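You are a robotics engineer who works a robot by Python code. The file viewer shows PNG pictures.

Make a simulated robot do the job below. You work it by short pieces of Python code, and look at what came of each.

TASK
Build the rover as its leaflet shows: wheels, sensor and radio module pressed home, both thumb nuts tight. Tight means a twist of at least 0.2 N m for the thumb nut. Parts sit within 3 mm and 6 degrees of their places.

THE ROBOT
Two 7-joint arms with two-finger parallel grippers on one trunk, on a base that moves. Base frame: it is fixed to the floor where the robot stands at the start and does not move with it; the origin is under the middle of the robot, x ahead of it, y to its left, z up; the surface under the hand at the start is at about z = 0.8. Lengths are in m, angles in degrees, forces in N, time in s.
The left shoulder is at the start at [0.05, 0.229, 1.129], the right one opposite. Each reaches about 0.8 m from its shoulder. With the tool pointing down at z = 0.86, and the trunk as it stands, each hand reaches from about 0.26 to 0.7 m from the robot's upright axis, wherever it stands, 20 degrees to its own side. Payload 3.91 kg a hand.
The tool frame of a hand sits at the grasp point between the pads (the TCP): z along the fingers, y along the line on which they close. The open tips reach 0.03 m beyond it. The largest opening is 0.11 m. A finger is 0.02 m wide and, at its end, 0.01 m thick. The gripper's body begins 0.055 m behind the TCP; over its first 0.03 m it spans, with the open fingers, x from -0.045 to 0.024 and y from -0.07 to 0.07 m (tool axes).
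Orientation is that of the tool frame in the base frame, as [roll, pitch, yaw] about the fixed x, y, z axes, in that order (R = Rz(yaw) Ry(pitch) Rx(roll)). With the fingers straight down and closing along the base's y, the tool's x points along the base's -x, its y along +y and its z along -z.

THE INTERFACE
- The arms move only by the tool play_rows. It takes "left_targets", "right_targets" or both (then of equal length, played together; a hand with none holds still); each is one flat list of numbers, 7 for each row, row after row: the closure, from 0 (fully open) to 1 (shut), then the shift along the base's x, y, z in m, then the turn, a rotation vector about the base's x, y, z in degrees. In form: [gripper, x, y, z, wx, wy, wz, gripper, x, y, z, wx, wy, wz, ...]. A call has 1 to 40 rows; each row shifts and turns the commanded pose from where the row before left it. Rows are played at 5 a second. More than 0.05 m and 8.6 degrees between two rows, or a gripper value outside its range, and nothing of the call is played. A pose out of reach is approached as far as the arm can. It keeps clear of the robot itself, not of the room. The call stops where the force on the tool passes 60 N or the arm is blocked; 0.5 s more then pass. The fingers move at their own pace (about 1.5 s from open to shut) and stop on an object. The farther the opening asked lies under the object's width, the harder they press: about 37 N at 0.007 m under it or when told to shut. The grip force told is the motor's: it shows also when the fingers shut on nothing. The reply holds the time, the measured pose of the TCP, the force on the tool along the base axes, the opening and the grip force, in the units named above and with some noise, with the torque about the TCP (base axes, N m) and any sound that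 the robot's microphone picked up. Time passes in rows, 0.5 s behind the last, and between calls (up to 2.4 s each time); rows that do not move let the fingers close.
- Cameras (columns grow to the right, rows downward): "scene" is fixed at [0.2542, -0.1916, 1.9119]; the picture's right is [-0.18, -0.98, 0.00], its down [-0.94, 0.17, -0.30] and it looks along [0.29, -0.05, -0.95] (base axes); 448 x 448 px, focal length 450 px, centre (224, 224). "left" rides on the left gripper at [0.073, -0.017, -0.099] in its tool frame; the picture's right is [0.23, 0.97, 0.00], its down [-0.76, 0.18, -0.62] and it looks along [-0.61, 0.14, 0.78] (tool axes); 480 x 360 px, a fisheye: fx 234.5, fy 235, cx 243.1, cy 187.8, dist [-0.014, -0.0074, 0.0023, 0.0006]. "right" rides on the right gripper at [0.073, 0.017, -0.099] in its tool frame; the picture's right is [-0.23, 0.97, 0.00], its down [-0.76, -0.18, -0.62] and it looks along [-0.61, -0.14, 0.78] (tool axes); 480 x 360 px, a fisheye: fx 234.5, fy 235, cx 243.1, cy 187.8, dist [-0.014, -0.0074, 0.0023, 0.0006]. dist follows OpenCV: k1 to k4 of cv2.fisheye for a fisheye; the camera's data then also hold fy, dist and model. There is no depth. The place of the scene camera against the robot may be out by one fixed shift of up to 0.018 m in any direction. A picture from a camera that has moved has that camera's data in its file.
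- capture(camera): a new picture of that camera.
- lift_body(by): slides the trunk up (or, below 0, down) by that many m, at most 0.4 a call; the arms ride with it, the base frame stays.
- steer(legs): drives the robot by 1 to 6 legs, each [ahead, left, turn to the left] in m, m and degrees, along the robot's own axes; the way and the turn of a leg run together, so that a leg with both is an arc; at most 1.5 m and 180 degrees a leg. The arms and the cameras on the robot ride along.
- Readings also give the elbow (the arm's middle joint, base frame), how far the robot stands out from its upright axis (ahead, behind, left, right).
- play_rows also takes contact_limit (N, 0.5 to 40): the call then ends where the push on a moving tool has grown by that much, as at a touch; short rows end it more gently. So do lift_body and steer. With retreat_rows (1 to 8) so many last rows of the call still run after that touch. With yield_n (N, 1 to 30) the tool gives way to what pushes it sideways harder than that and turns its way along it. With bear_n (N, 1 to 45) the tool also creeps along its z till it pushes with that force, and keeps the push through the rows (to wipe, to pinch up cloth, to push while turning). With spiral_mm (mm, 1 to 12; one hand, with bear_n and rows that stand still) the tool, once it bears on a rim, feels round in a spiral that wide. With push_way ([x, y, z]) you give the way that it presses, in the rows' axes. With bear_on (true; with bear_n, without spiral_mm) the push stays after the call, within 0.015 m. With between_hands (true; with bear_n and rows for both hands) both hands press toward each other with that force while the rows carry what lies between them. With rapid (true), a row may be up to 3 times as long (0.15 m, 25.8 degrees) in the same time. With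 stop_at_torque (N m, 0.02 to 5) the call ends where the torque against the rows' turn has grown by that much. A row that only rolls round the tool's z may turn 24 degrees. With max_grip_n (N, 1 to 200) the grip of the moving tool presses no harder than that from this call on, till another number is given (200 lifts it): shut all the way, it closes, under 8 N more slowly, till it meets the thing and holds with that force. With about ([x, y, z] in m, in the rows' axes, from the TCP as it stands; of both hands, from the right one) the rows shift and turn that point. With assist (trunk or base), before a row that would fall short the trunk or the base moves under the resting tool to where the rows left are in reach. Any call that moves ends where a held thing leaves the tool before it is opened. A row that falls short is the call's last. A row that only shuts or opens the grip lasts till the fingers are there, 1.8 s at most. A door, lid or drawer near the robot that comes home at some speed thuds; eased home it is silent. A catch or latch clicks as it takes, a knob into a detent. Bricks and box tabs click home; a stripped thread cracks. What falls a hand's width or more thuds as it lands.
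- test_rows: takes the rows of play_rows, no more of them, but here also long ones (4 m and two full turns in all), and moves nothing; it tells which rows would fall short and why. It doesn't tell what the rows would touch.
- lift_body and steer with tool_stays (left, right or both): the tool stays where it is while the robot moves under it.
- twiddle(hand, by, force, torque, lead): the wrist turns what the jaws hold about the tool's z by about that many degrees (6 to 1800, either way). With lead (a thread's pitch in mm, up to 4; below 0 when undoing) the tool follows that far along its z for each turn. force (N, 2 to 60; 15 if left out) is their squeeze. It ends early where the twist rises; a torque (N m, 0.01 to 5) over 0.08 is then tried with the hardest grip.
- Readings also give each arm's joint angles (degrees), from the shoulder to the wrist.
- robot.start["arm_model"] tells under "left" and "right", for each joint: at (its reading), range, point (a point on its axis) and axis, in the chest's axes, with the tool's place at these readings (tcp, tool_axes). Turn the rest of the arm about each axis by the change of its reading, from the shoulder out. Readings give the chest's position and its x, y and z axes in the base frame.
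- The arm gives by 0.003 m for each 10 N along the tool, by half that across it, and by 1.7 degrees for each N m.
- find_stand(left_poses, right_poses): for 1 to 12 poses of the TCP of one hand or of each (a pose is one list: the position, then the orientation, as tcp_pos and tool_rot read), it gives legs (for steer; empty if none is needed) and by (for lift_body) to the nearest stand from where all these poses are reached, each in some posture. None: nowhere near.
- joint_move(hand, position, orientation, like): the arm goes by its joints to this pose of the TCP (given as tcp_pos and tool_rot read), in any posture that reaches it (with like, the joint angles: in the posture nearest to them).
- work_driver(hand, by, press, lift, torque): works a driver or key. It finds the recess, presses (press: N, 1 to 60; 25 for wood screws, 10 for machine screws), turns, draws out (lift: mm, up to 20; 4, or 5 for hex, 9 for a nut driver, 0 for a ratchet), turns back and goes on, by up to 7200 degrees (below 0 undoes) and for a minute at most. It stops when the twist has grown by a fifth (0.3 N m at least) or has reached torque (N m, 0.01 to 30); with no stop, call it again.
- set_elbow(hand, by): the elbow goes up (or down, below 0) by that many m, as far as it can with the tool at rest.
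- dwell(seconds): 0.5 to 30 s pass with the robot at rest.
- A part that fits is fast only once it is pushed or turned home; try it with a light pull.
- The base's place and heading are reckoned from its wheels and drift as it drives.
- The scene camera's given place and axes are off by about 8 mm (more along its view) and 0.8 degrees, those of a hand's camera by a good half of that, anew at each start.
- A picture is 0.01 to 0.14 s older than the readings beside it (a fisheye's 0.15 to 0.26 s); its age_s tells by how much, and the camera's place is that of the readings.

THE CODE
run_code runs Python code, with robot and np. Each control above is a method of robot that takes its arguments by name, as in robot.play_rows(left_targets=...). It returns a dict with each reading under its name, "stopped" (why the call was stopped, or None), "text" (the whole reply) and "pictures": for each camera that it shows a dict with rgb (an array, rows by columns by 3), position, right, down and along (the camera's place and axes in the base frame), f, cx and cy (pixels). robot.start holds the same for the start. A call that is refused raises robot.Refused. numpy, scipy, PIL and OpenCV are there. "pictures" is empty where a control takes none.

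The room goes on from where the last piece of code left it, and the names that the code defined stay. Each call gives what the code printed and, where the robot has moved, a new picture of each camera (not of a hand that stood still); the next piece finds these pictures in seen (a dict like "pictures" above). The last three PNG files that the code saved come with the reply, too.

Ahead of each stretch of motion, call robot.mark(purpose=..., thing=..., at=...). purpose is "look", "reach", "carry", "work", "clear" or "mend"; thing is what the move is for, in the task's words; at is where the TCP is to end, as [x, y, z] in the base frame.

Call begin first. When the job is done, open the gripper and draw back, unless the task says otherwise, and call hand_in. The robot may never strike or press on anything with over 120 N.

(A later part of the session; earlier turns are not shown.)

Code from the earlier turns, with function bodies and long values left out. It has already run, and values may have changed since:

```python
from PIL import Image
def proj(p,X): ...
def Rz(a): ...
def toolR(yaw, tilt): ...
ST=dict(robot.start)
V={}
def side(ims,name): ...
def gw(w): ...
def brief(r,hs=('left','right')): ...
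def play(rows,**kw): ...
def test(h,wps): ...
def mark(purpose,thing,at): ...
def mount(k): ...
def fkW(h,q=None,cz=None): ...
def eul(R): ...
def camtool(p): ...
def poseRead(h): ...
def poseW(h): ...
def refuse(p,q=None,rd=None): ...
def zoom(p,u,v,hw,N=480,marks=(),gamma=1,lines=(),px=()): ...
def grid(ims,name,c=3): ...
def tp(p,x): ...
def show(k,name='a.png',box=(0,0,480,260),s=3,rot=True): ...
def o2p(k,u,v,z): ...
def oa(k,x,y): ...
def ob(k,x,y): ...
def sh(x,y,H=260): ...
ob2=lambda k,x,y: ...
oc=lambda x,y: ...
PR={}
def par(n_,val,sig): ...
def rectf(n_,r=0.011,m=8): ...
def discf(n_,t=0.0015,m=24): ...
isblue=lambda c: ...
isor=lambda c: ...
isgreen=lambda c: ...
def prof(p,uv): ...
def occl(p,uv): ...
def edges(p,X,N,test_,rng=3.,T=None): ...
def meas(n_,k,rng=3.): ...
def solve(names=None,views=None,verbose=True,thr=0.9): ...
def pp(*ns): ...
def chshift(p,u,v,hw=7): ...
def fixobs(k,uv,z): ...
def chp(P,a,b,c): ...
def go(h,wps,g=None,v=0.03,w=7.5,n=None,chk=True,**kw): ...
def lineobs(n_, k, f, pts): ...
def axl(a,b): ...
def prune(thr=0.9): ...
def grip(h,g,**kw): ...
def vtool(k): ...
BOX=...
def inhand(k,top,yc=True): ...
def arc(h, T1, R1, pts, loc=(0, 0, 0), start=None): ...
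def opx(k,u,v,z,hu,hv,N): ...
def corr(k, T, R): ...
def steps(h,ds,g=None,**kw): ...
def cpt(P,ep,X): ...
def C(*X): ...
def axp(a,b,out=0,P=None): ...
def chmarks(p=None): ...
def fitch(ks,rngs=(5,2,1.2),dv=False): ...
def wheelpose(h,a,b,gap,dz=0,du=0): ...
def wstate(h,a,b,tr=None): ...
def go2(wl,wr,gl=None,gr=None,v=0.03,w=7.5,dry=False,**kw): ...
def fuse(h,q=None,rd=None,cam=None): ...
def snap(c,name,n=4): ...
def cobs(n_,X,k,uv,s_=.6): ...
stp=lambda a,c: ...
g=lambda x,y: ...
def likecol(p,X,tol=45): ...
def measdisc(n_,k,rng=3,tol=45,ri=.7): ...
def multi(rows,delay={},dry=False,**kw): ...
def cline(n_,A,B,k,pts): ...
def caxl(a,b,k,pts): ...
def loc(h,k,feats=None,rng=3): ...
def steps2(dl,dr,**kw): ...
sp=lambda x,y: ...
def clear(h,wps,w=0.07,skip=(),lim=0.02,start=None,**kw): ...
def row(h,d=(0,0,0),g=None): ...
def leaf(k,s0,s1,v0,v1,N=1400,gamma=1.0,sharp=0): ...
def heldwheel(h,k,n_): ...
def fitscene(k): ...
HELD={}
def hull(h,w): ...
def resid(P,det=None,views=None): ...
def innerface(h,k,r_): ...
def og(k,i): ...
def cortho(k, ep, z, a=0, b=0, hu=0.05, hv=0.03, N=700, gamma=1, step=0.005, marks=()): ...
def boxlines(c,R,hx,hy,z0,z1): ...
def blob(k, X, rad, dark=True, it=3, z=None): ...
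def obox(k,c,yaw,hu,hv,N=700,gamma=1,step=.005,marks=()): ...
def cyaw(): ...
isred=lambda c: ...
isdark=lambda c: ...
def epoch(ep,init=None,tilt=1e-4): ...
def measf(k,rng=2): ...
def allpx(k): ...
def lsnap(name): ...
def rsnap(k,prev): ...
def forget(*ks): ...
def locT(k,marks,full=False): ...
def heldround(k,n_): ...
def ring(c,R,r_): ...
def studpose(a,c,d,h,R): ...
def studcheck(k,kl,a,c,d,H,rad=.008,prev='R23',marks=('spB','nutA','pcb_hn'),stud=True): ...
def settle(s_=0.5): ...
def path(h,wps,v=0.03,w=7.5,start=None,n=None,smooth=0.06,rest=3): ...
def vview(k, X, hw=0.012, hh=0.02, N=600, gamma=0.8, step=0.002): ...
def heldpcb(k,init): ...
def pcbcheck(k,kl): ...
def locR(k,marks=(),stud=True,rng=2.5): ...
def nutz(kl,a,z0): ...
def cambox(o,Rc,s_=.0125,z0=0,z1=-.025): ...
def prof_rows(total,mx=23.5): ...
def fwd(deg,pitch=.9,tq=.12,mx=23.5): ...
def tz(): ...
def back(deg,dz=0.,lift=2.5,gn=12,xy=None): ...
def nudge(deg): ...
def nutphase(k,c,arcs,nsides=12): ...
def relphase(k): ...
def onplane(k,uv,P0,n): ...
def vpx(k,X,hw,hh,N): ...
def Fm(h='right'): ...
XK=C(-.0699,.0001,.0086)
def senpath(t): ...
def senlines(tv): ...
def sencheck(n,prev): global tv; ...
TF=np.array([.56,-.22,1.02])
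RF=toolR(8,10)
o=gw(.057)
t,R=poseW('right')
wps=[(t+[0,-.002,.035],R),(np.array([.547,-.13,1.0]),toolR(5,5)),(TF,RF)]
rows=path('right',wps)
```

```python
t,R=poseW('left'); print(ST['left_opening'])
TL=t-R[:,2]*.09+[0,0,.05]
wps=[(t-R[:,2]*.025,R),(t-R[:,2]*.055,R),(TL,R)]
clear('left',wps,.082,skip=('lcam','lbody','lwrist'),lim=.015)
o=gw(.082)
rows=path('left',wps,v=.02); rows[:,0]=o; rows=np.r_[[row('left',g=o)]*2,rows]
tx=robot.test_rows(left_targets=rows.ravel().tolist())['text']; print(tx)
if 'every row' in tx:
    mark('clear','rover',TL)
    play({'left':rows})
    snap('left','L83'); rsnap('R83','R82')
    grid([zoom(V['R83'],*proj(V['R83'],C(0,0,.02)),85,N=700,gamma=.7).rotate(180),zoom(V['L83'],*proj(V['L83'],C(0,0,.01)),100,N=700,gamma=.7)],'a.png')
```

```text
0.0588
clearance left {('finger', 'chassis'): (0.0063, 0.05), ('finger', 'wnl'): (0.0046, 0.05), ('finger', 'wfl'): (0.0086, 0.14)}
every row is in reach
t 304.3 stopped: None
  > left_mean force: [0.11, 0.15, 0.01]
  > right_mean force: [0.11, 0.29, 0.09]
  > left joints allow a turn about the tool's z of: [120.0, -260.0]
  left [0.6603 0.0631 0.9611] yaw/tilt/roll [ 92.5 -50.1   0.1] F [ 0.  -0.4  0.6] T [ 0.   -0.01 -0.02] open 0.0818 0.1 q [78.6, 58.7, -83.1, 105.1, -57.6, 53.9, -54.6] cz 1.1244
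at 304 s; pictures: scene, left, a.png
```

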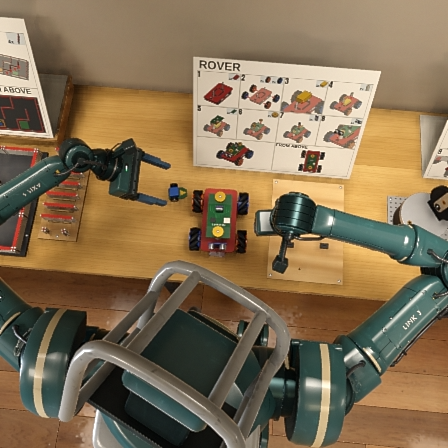

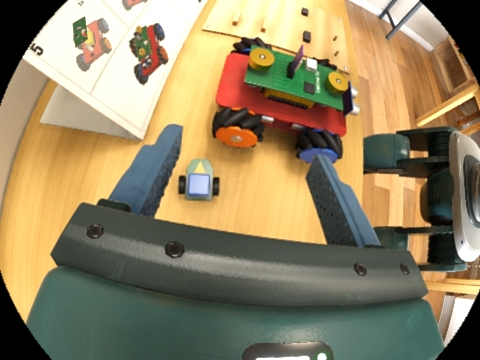

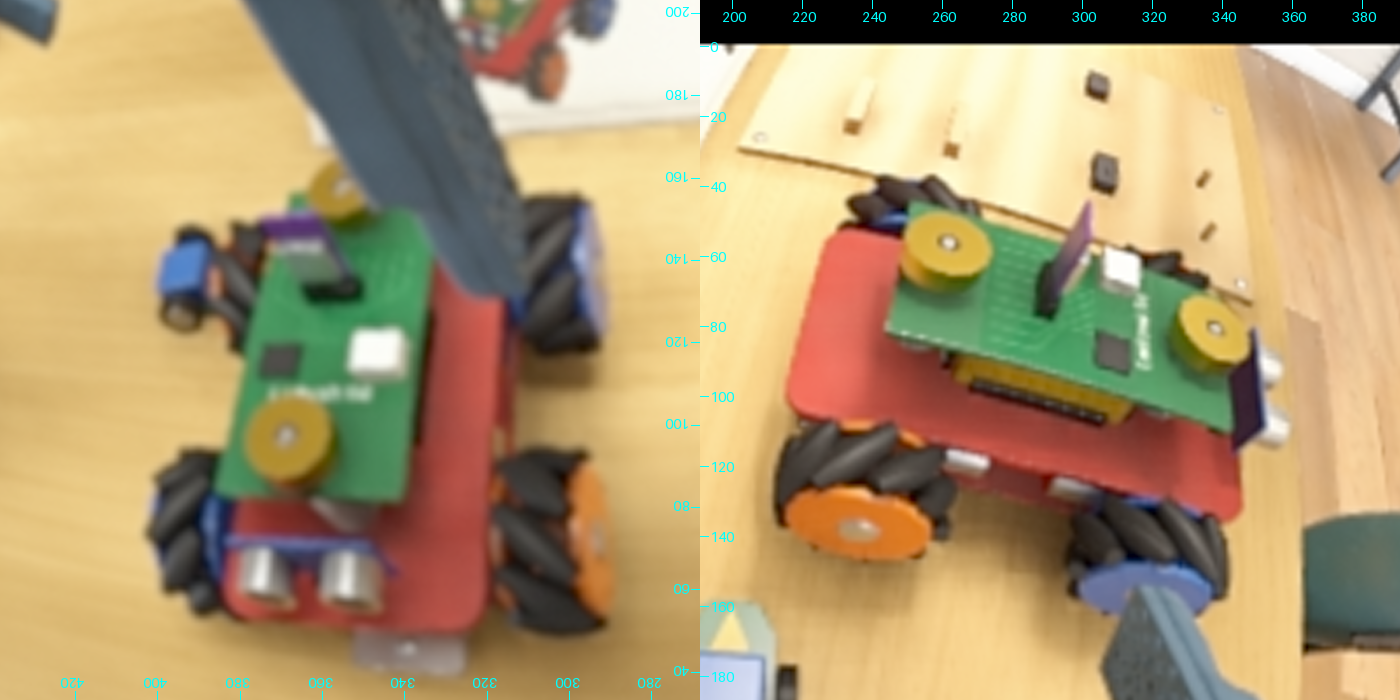

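```python
locR('L83'); locR('R83')
def tochs(X): return Rz(cyaw()).T@(X-C(0,0,0))
print(PR['ax'])
for k,uv,nm in (('L83',None,'fl'),('L83',None,'nl'),('R83',None,'nr'),('R83',None,'fr')):
    a={'f':1,'n':-1}[nm[0]]; b={'l':1,'r':-1}[nm[1]]
    print(nm,[proj(V[k],C(a*PR['ax'][0],b*y,PR['ax'][2])).round(1) for y in (.070,.073,.076)])
def wl(y): return [np.array([C(a*PR['ax'][0]+.022*np.cos(q),b*y,PR['ax'][2]+.022*np.sin(q)) for q in np.linspace(0,6.283,30)]) for a in (1,-1) for b in (1,-1)]
ms=[C(a*PR['ax'][0],b*.0725,PR['ax'][2]) for a in (1,-1) for b in (1,-1)]
grid([zoom(V['R83'],*proj(V['R83'],C(0,-.02,.0)),70,N=700,gamma=.7,marks=ms,lines=wl(.072)),zoom(V['L83'],*proj(V['L83'],C(0,.03,.0)),85,N=700,gamma=.7,marks=ms,lines=wl(.072))],'a.png')
s1=robot.capture(camera='scene')['pictures']['scene']['rgb']
im=Image.fromarray(np.asarray(s1).astype(np.uint8))
side([im.crop((178,180,258,268)).resize((640,704),Image.LANCZOS),zoom(V['R83'],205,205,28,N=704).rotate(180)],'b.png')
side([Image.fromarray(np.asarray(robot.start['pictures']['scene']['rgb']).astype(np.uint8)).resize((750,750),Image.LANCZOS),im.resize((750,750),Image.LANCZOS)],'c.png')
```

```text
rms 0.81 n 65
{('c_e', 'L83'): 0.63}
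rms 0.84 n 56
{('c_e', 'L83'): 0.7}
dv_L83 [ 0.1  0.7  0.1 -0.6  0.1  0.2] +- [0.4 0.4 0.6 1.1 1.1 1.2]
rms 1.0 n 47
{('b_2', 'R83'): 0.75, ('c_e', 'R83'): 1.06}
rms 0.83 n 43
{('c_e', 'R83'): 0.63}
dv_R83 [-0.6 -0.1  0.6 -0.1 -0.6 -0.1] +- [0.5 0.5 0.7 1.1 1.1 1.2]
[ 0.0503  0.0593 -0.0152  0.    ]
fl [array([236.3, 137.2]), array([235.8, 139.7]), array([235.4, 142.1])]
nl [array([318.4, 156. ]), array([318.3, 158.3]), array([318.2, 160.7])]
nr [array([294.5,  71.4]), array([292. ,  71.5]), array([289.6,  71.7])]
fr [array([294.6, 136.9]), array([292.5, 137.1]), array([290.5, 137.3])]
at 304 s; pictures: a.png, b.png, c.png
```

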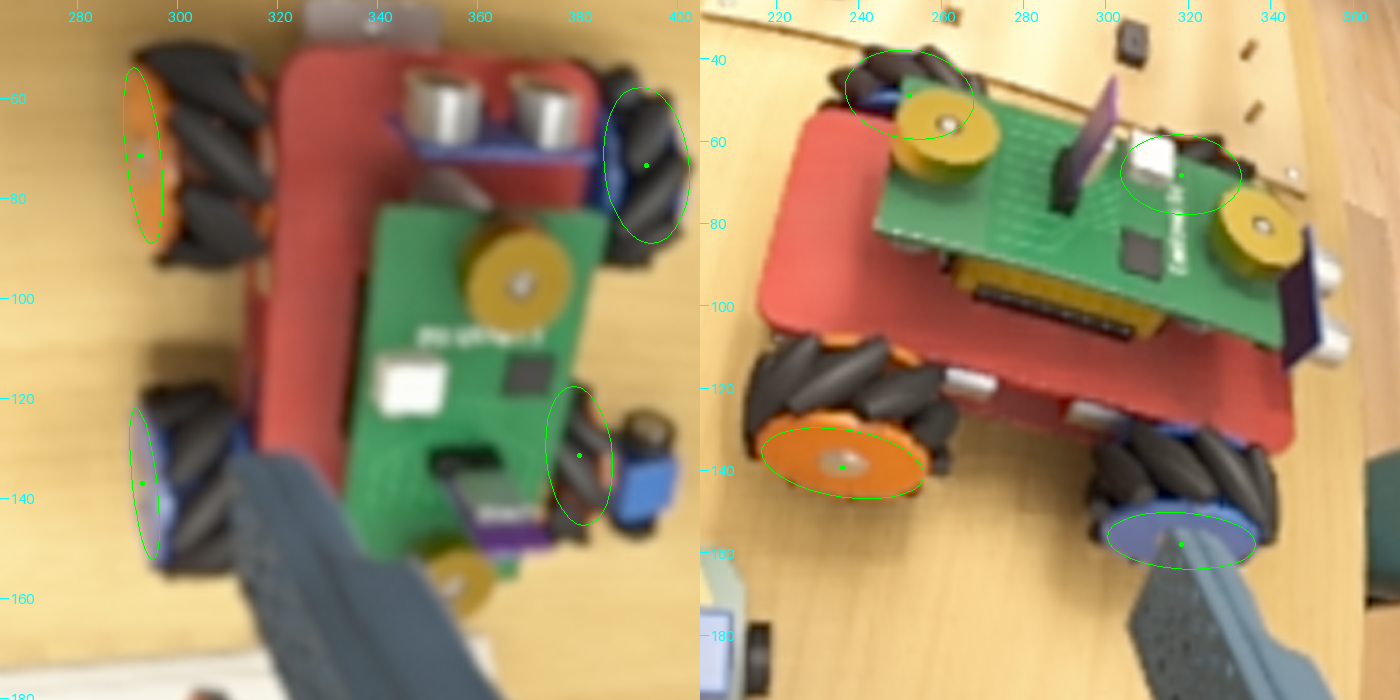

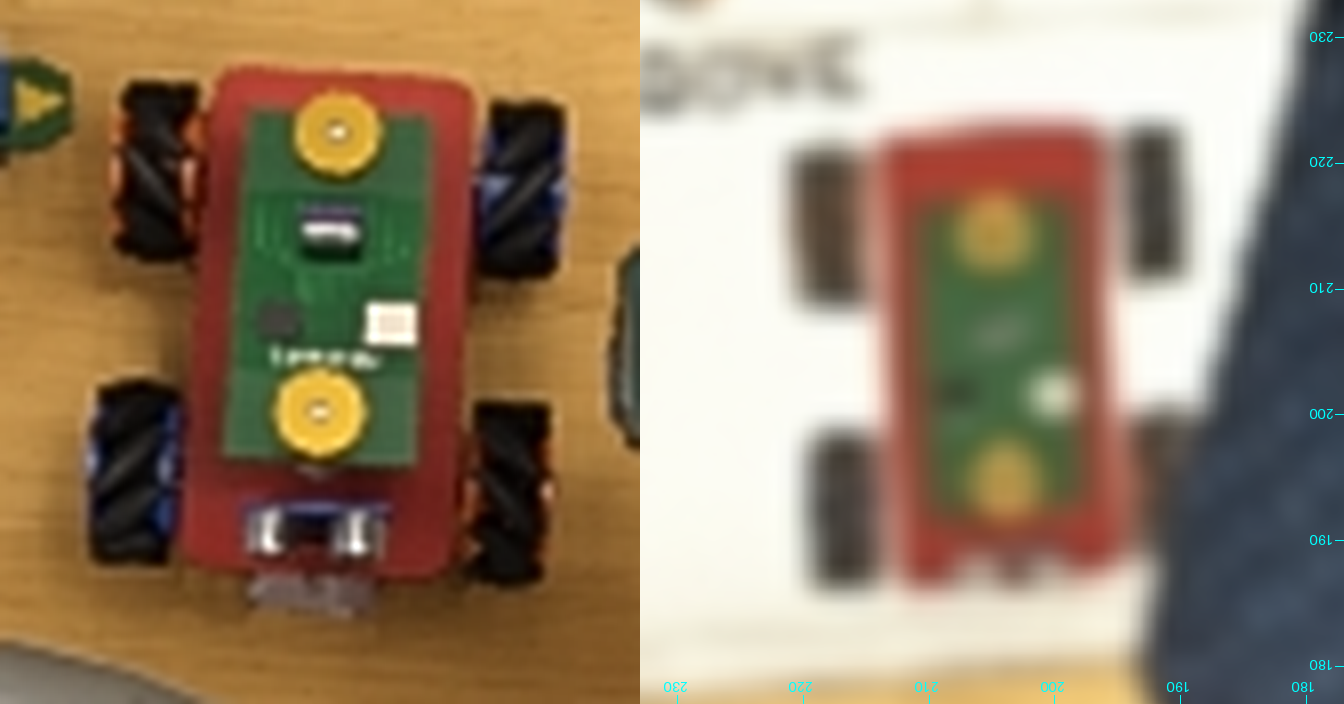

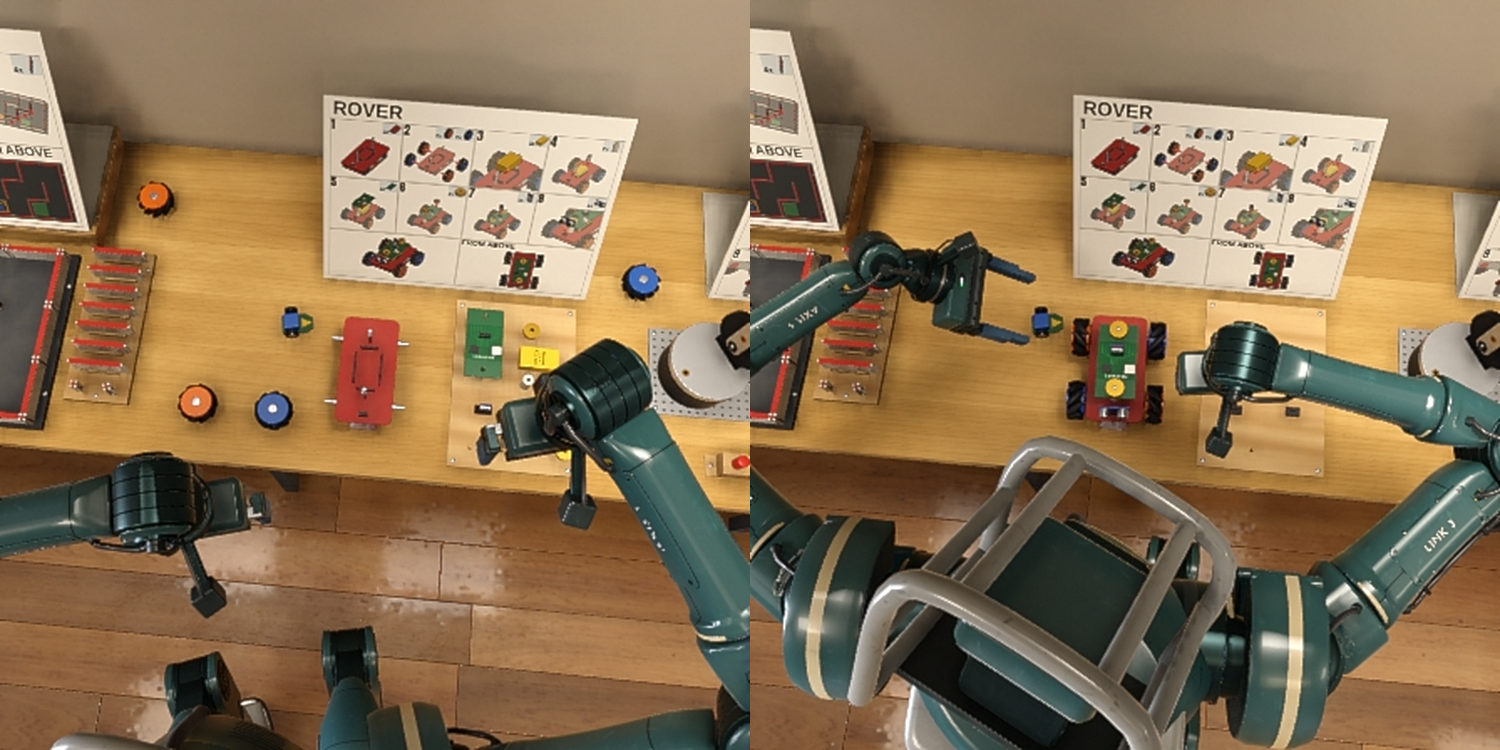

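Request:
hand_in()

```text
Handed in.
```

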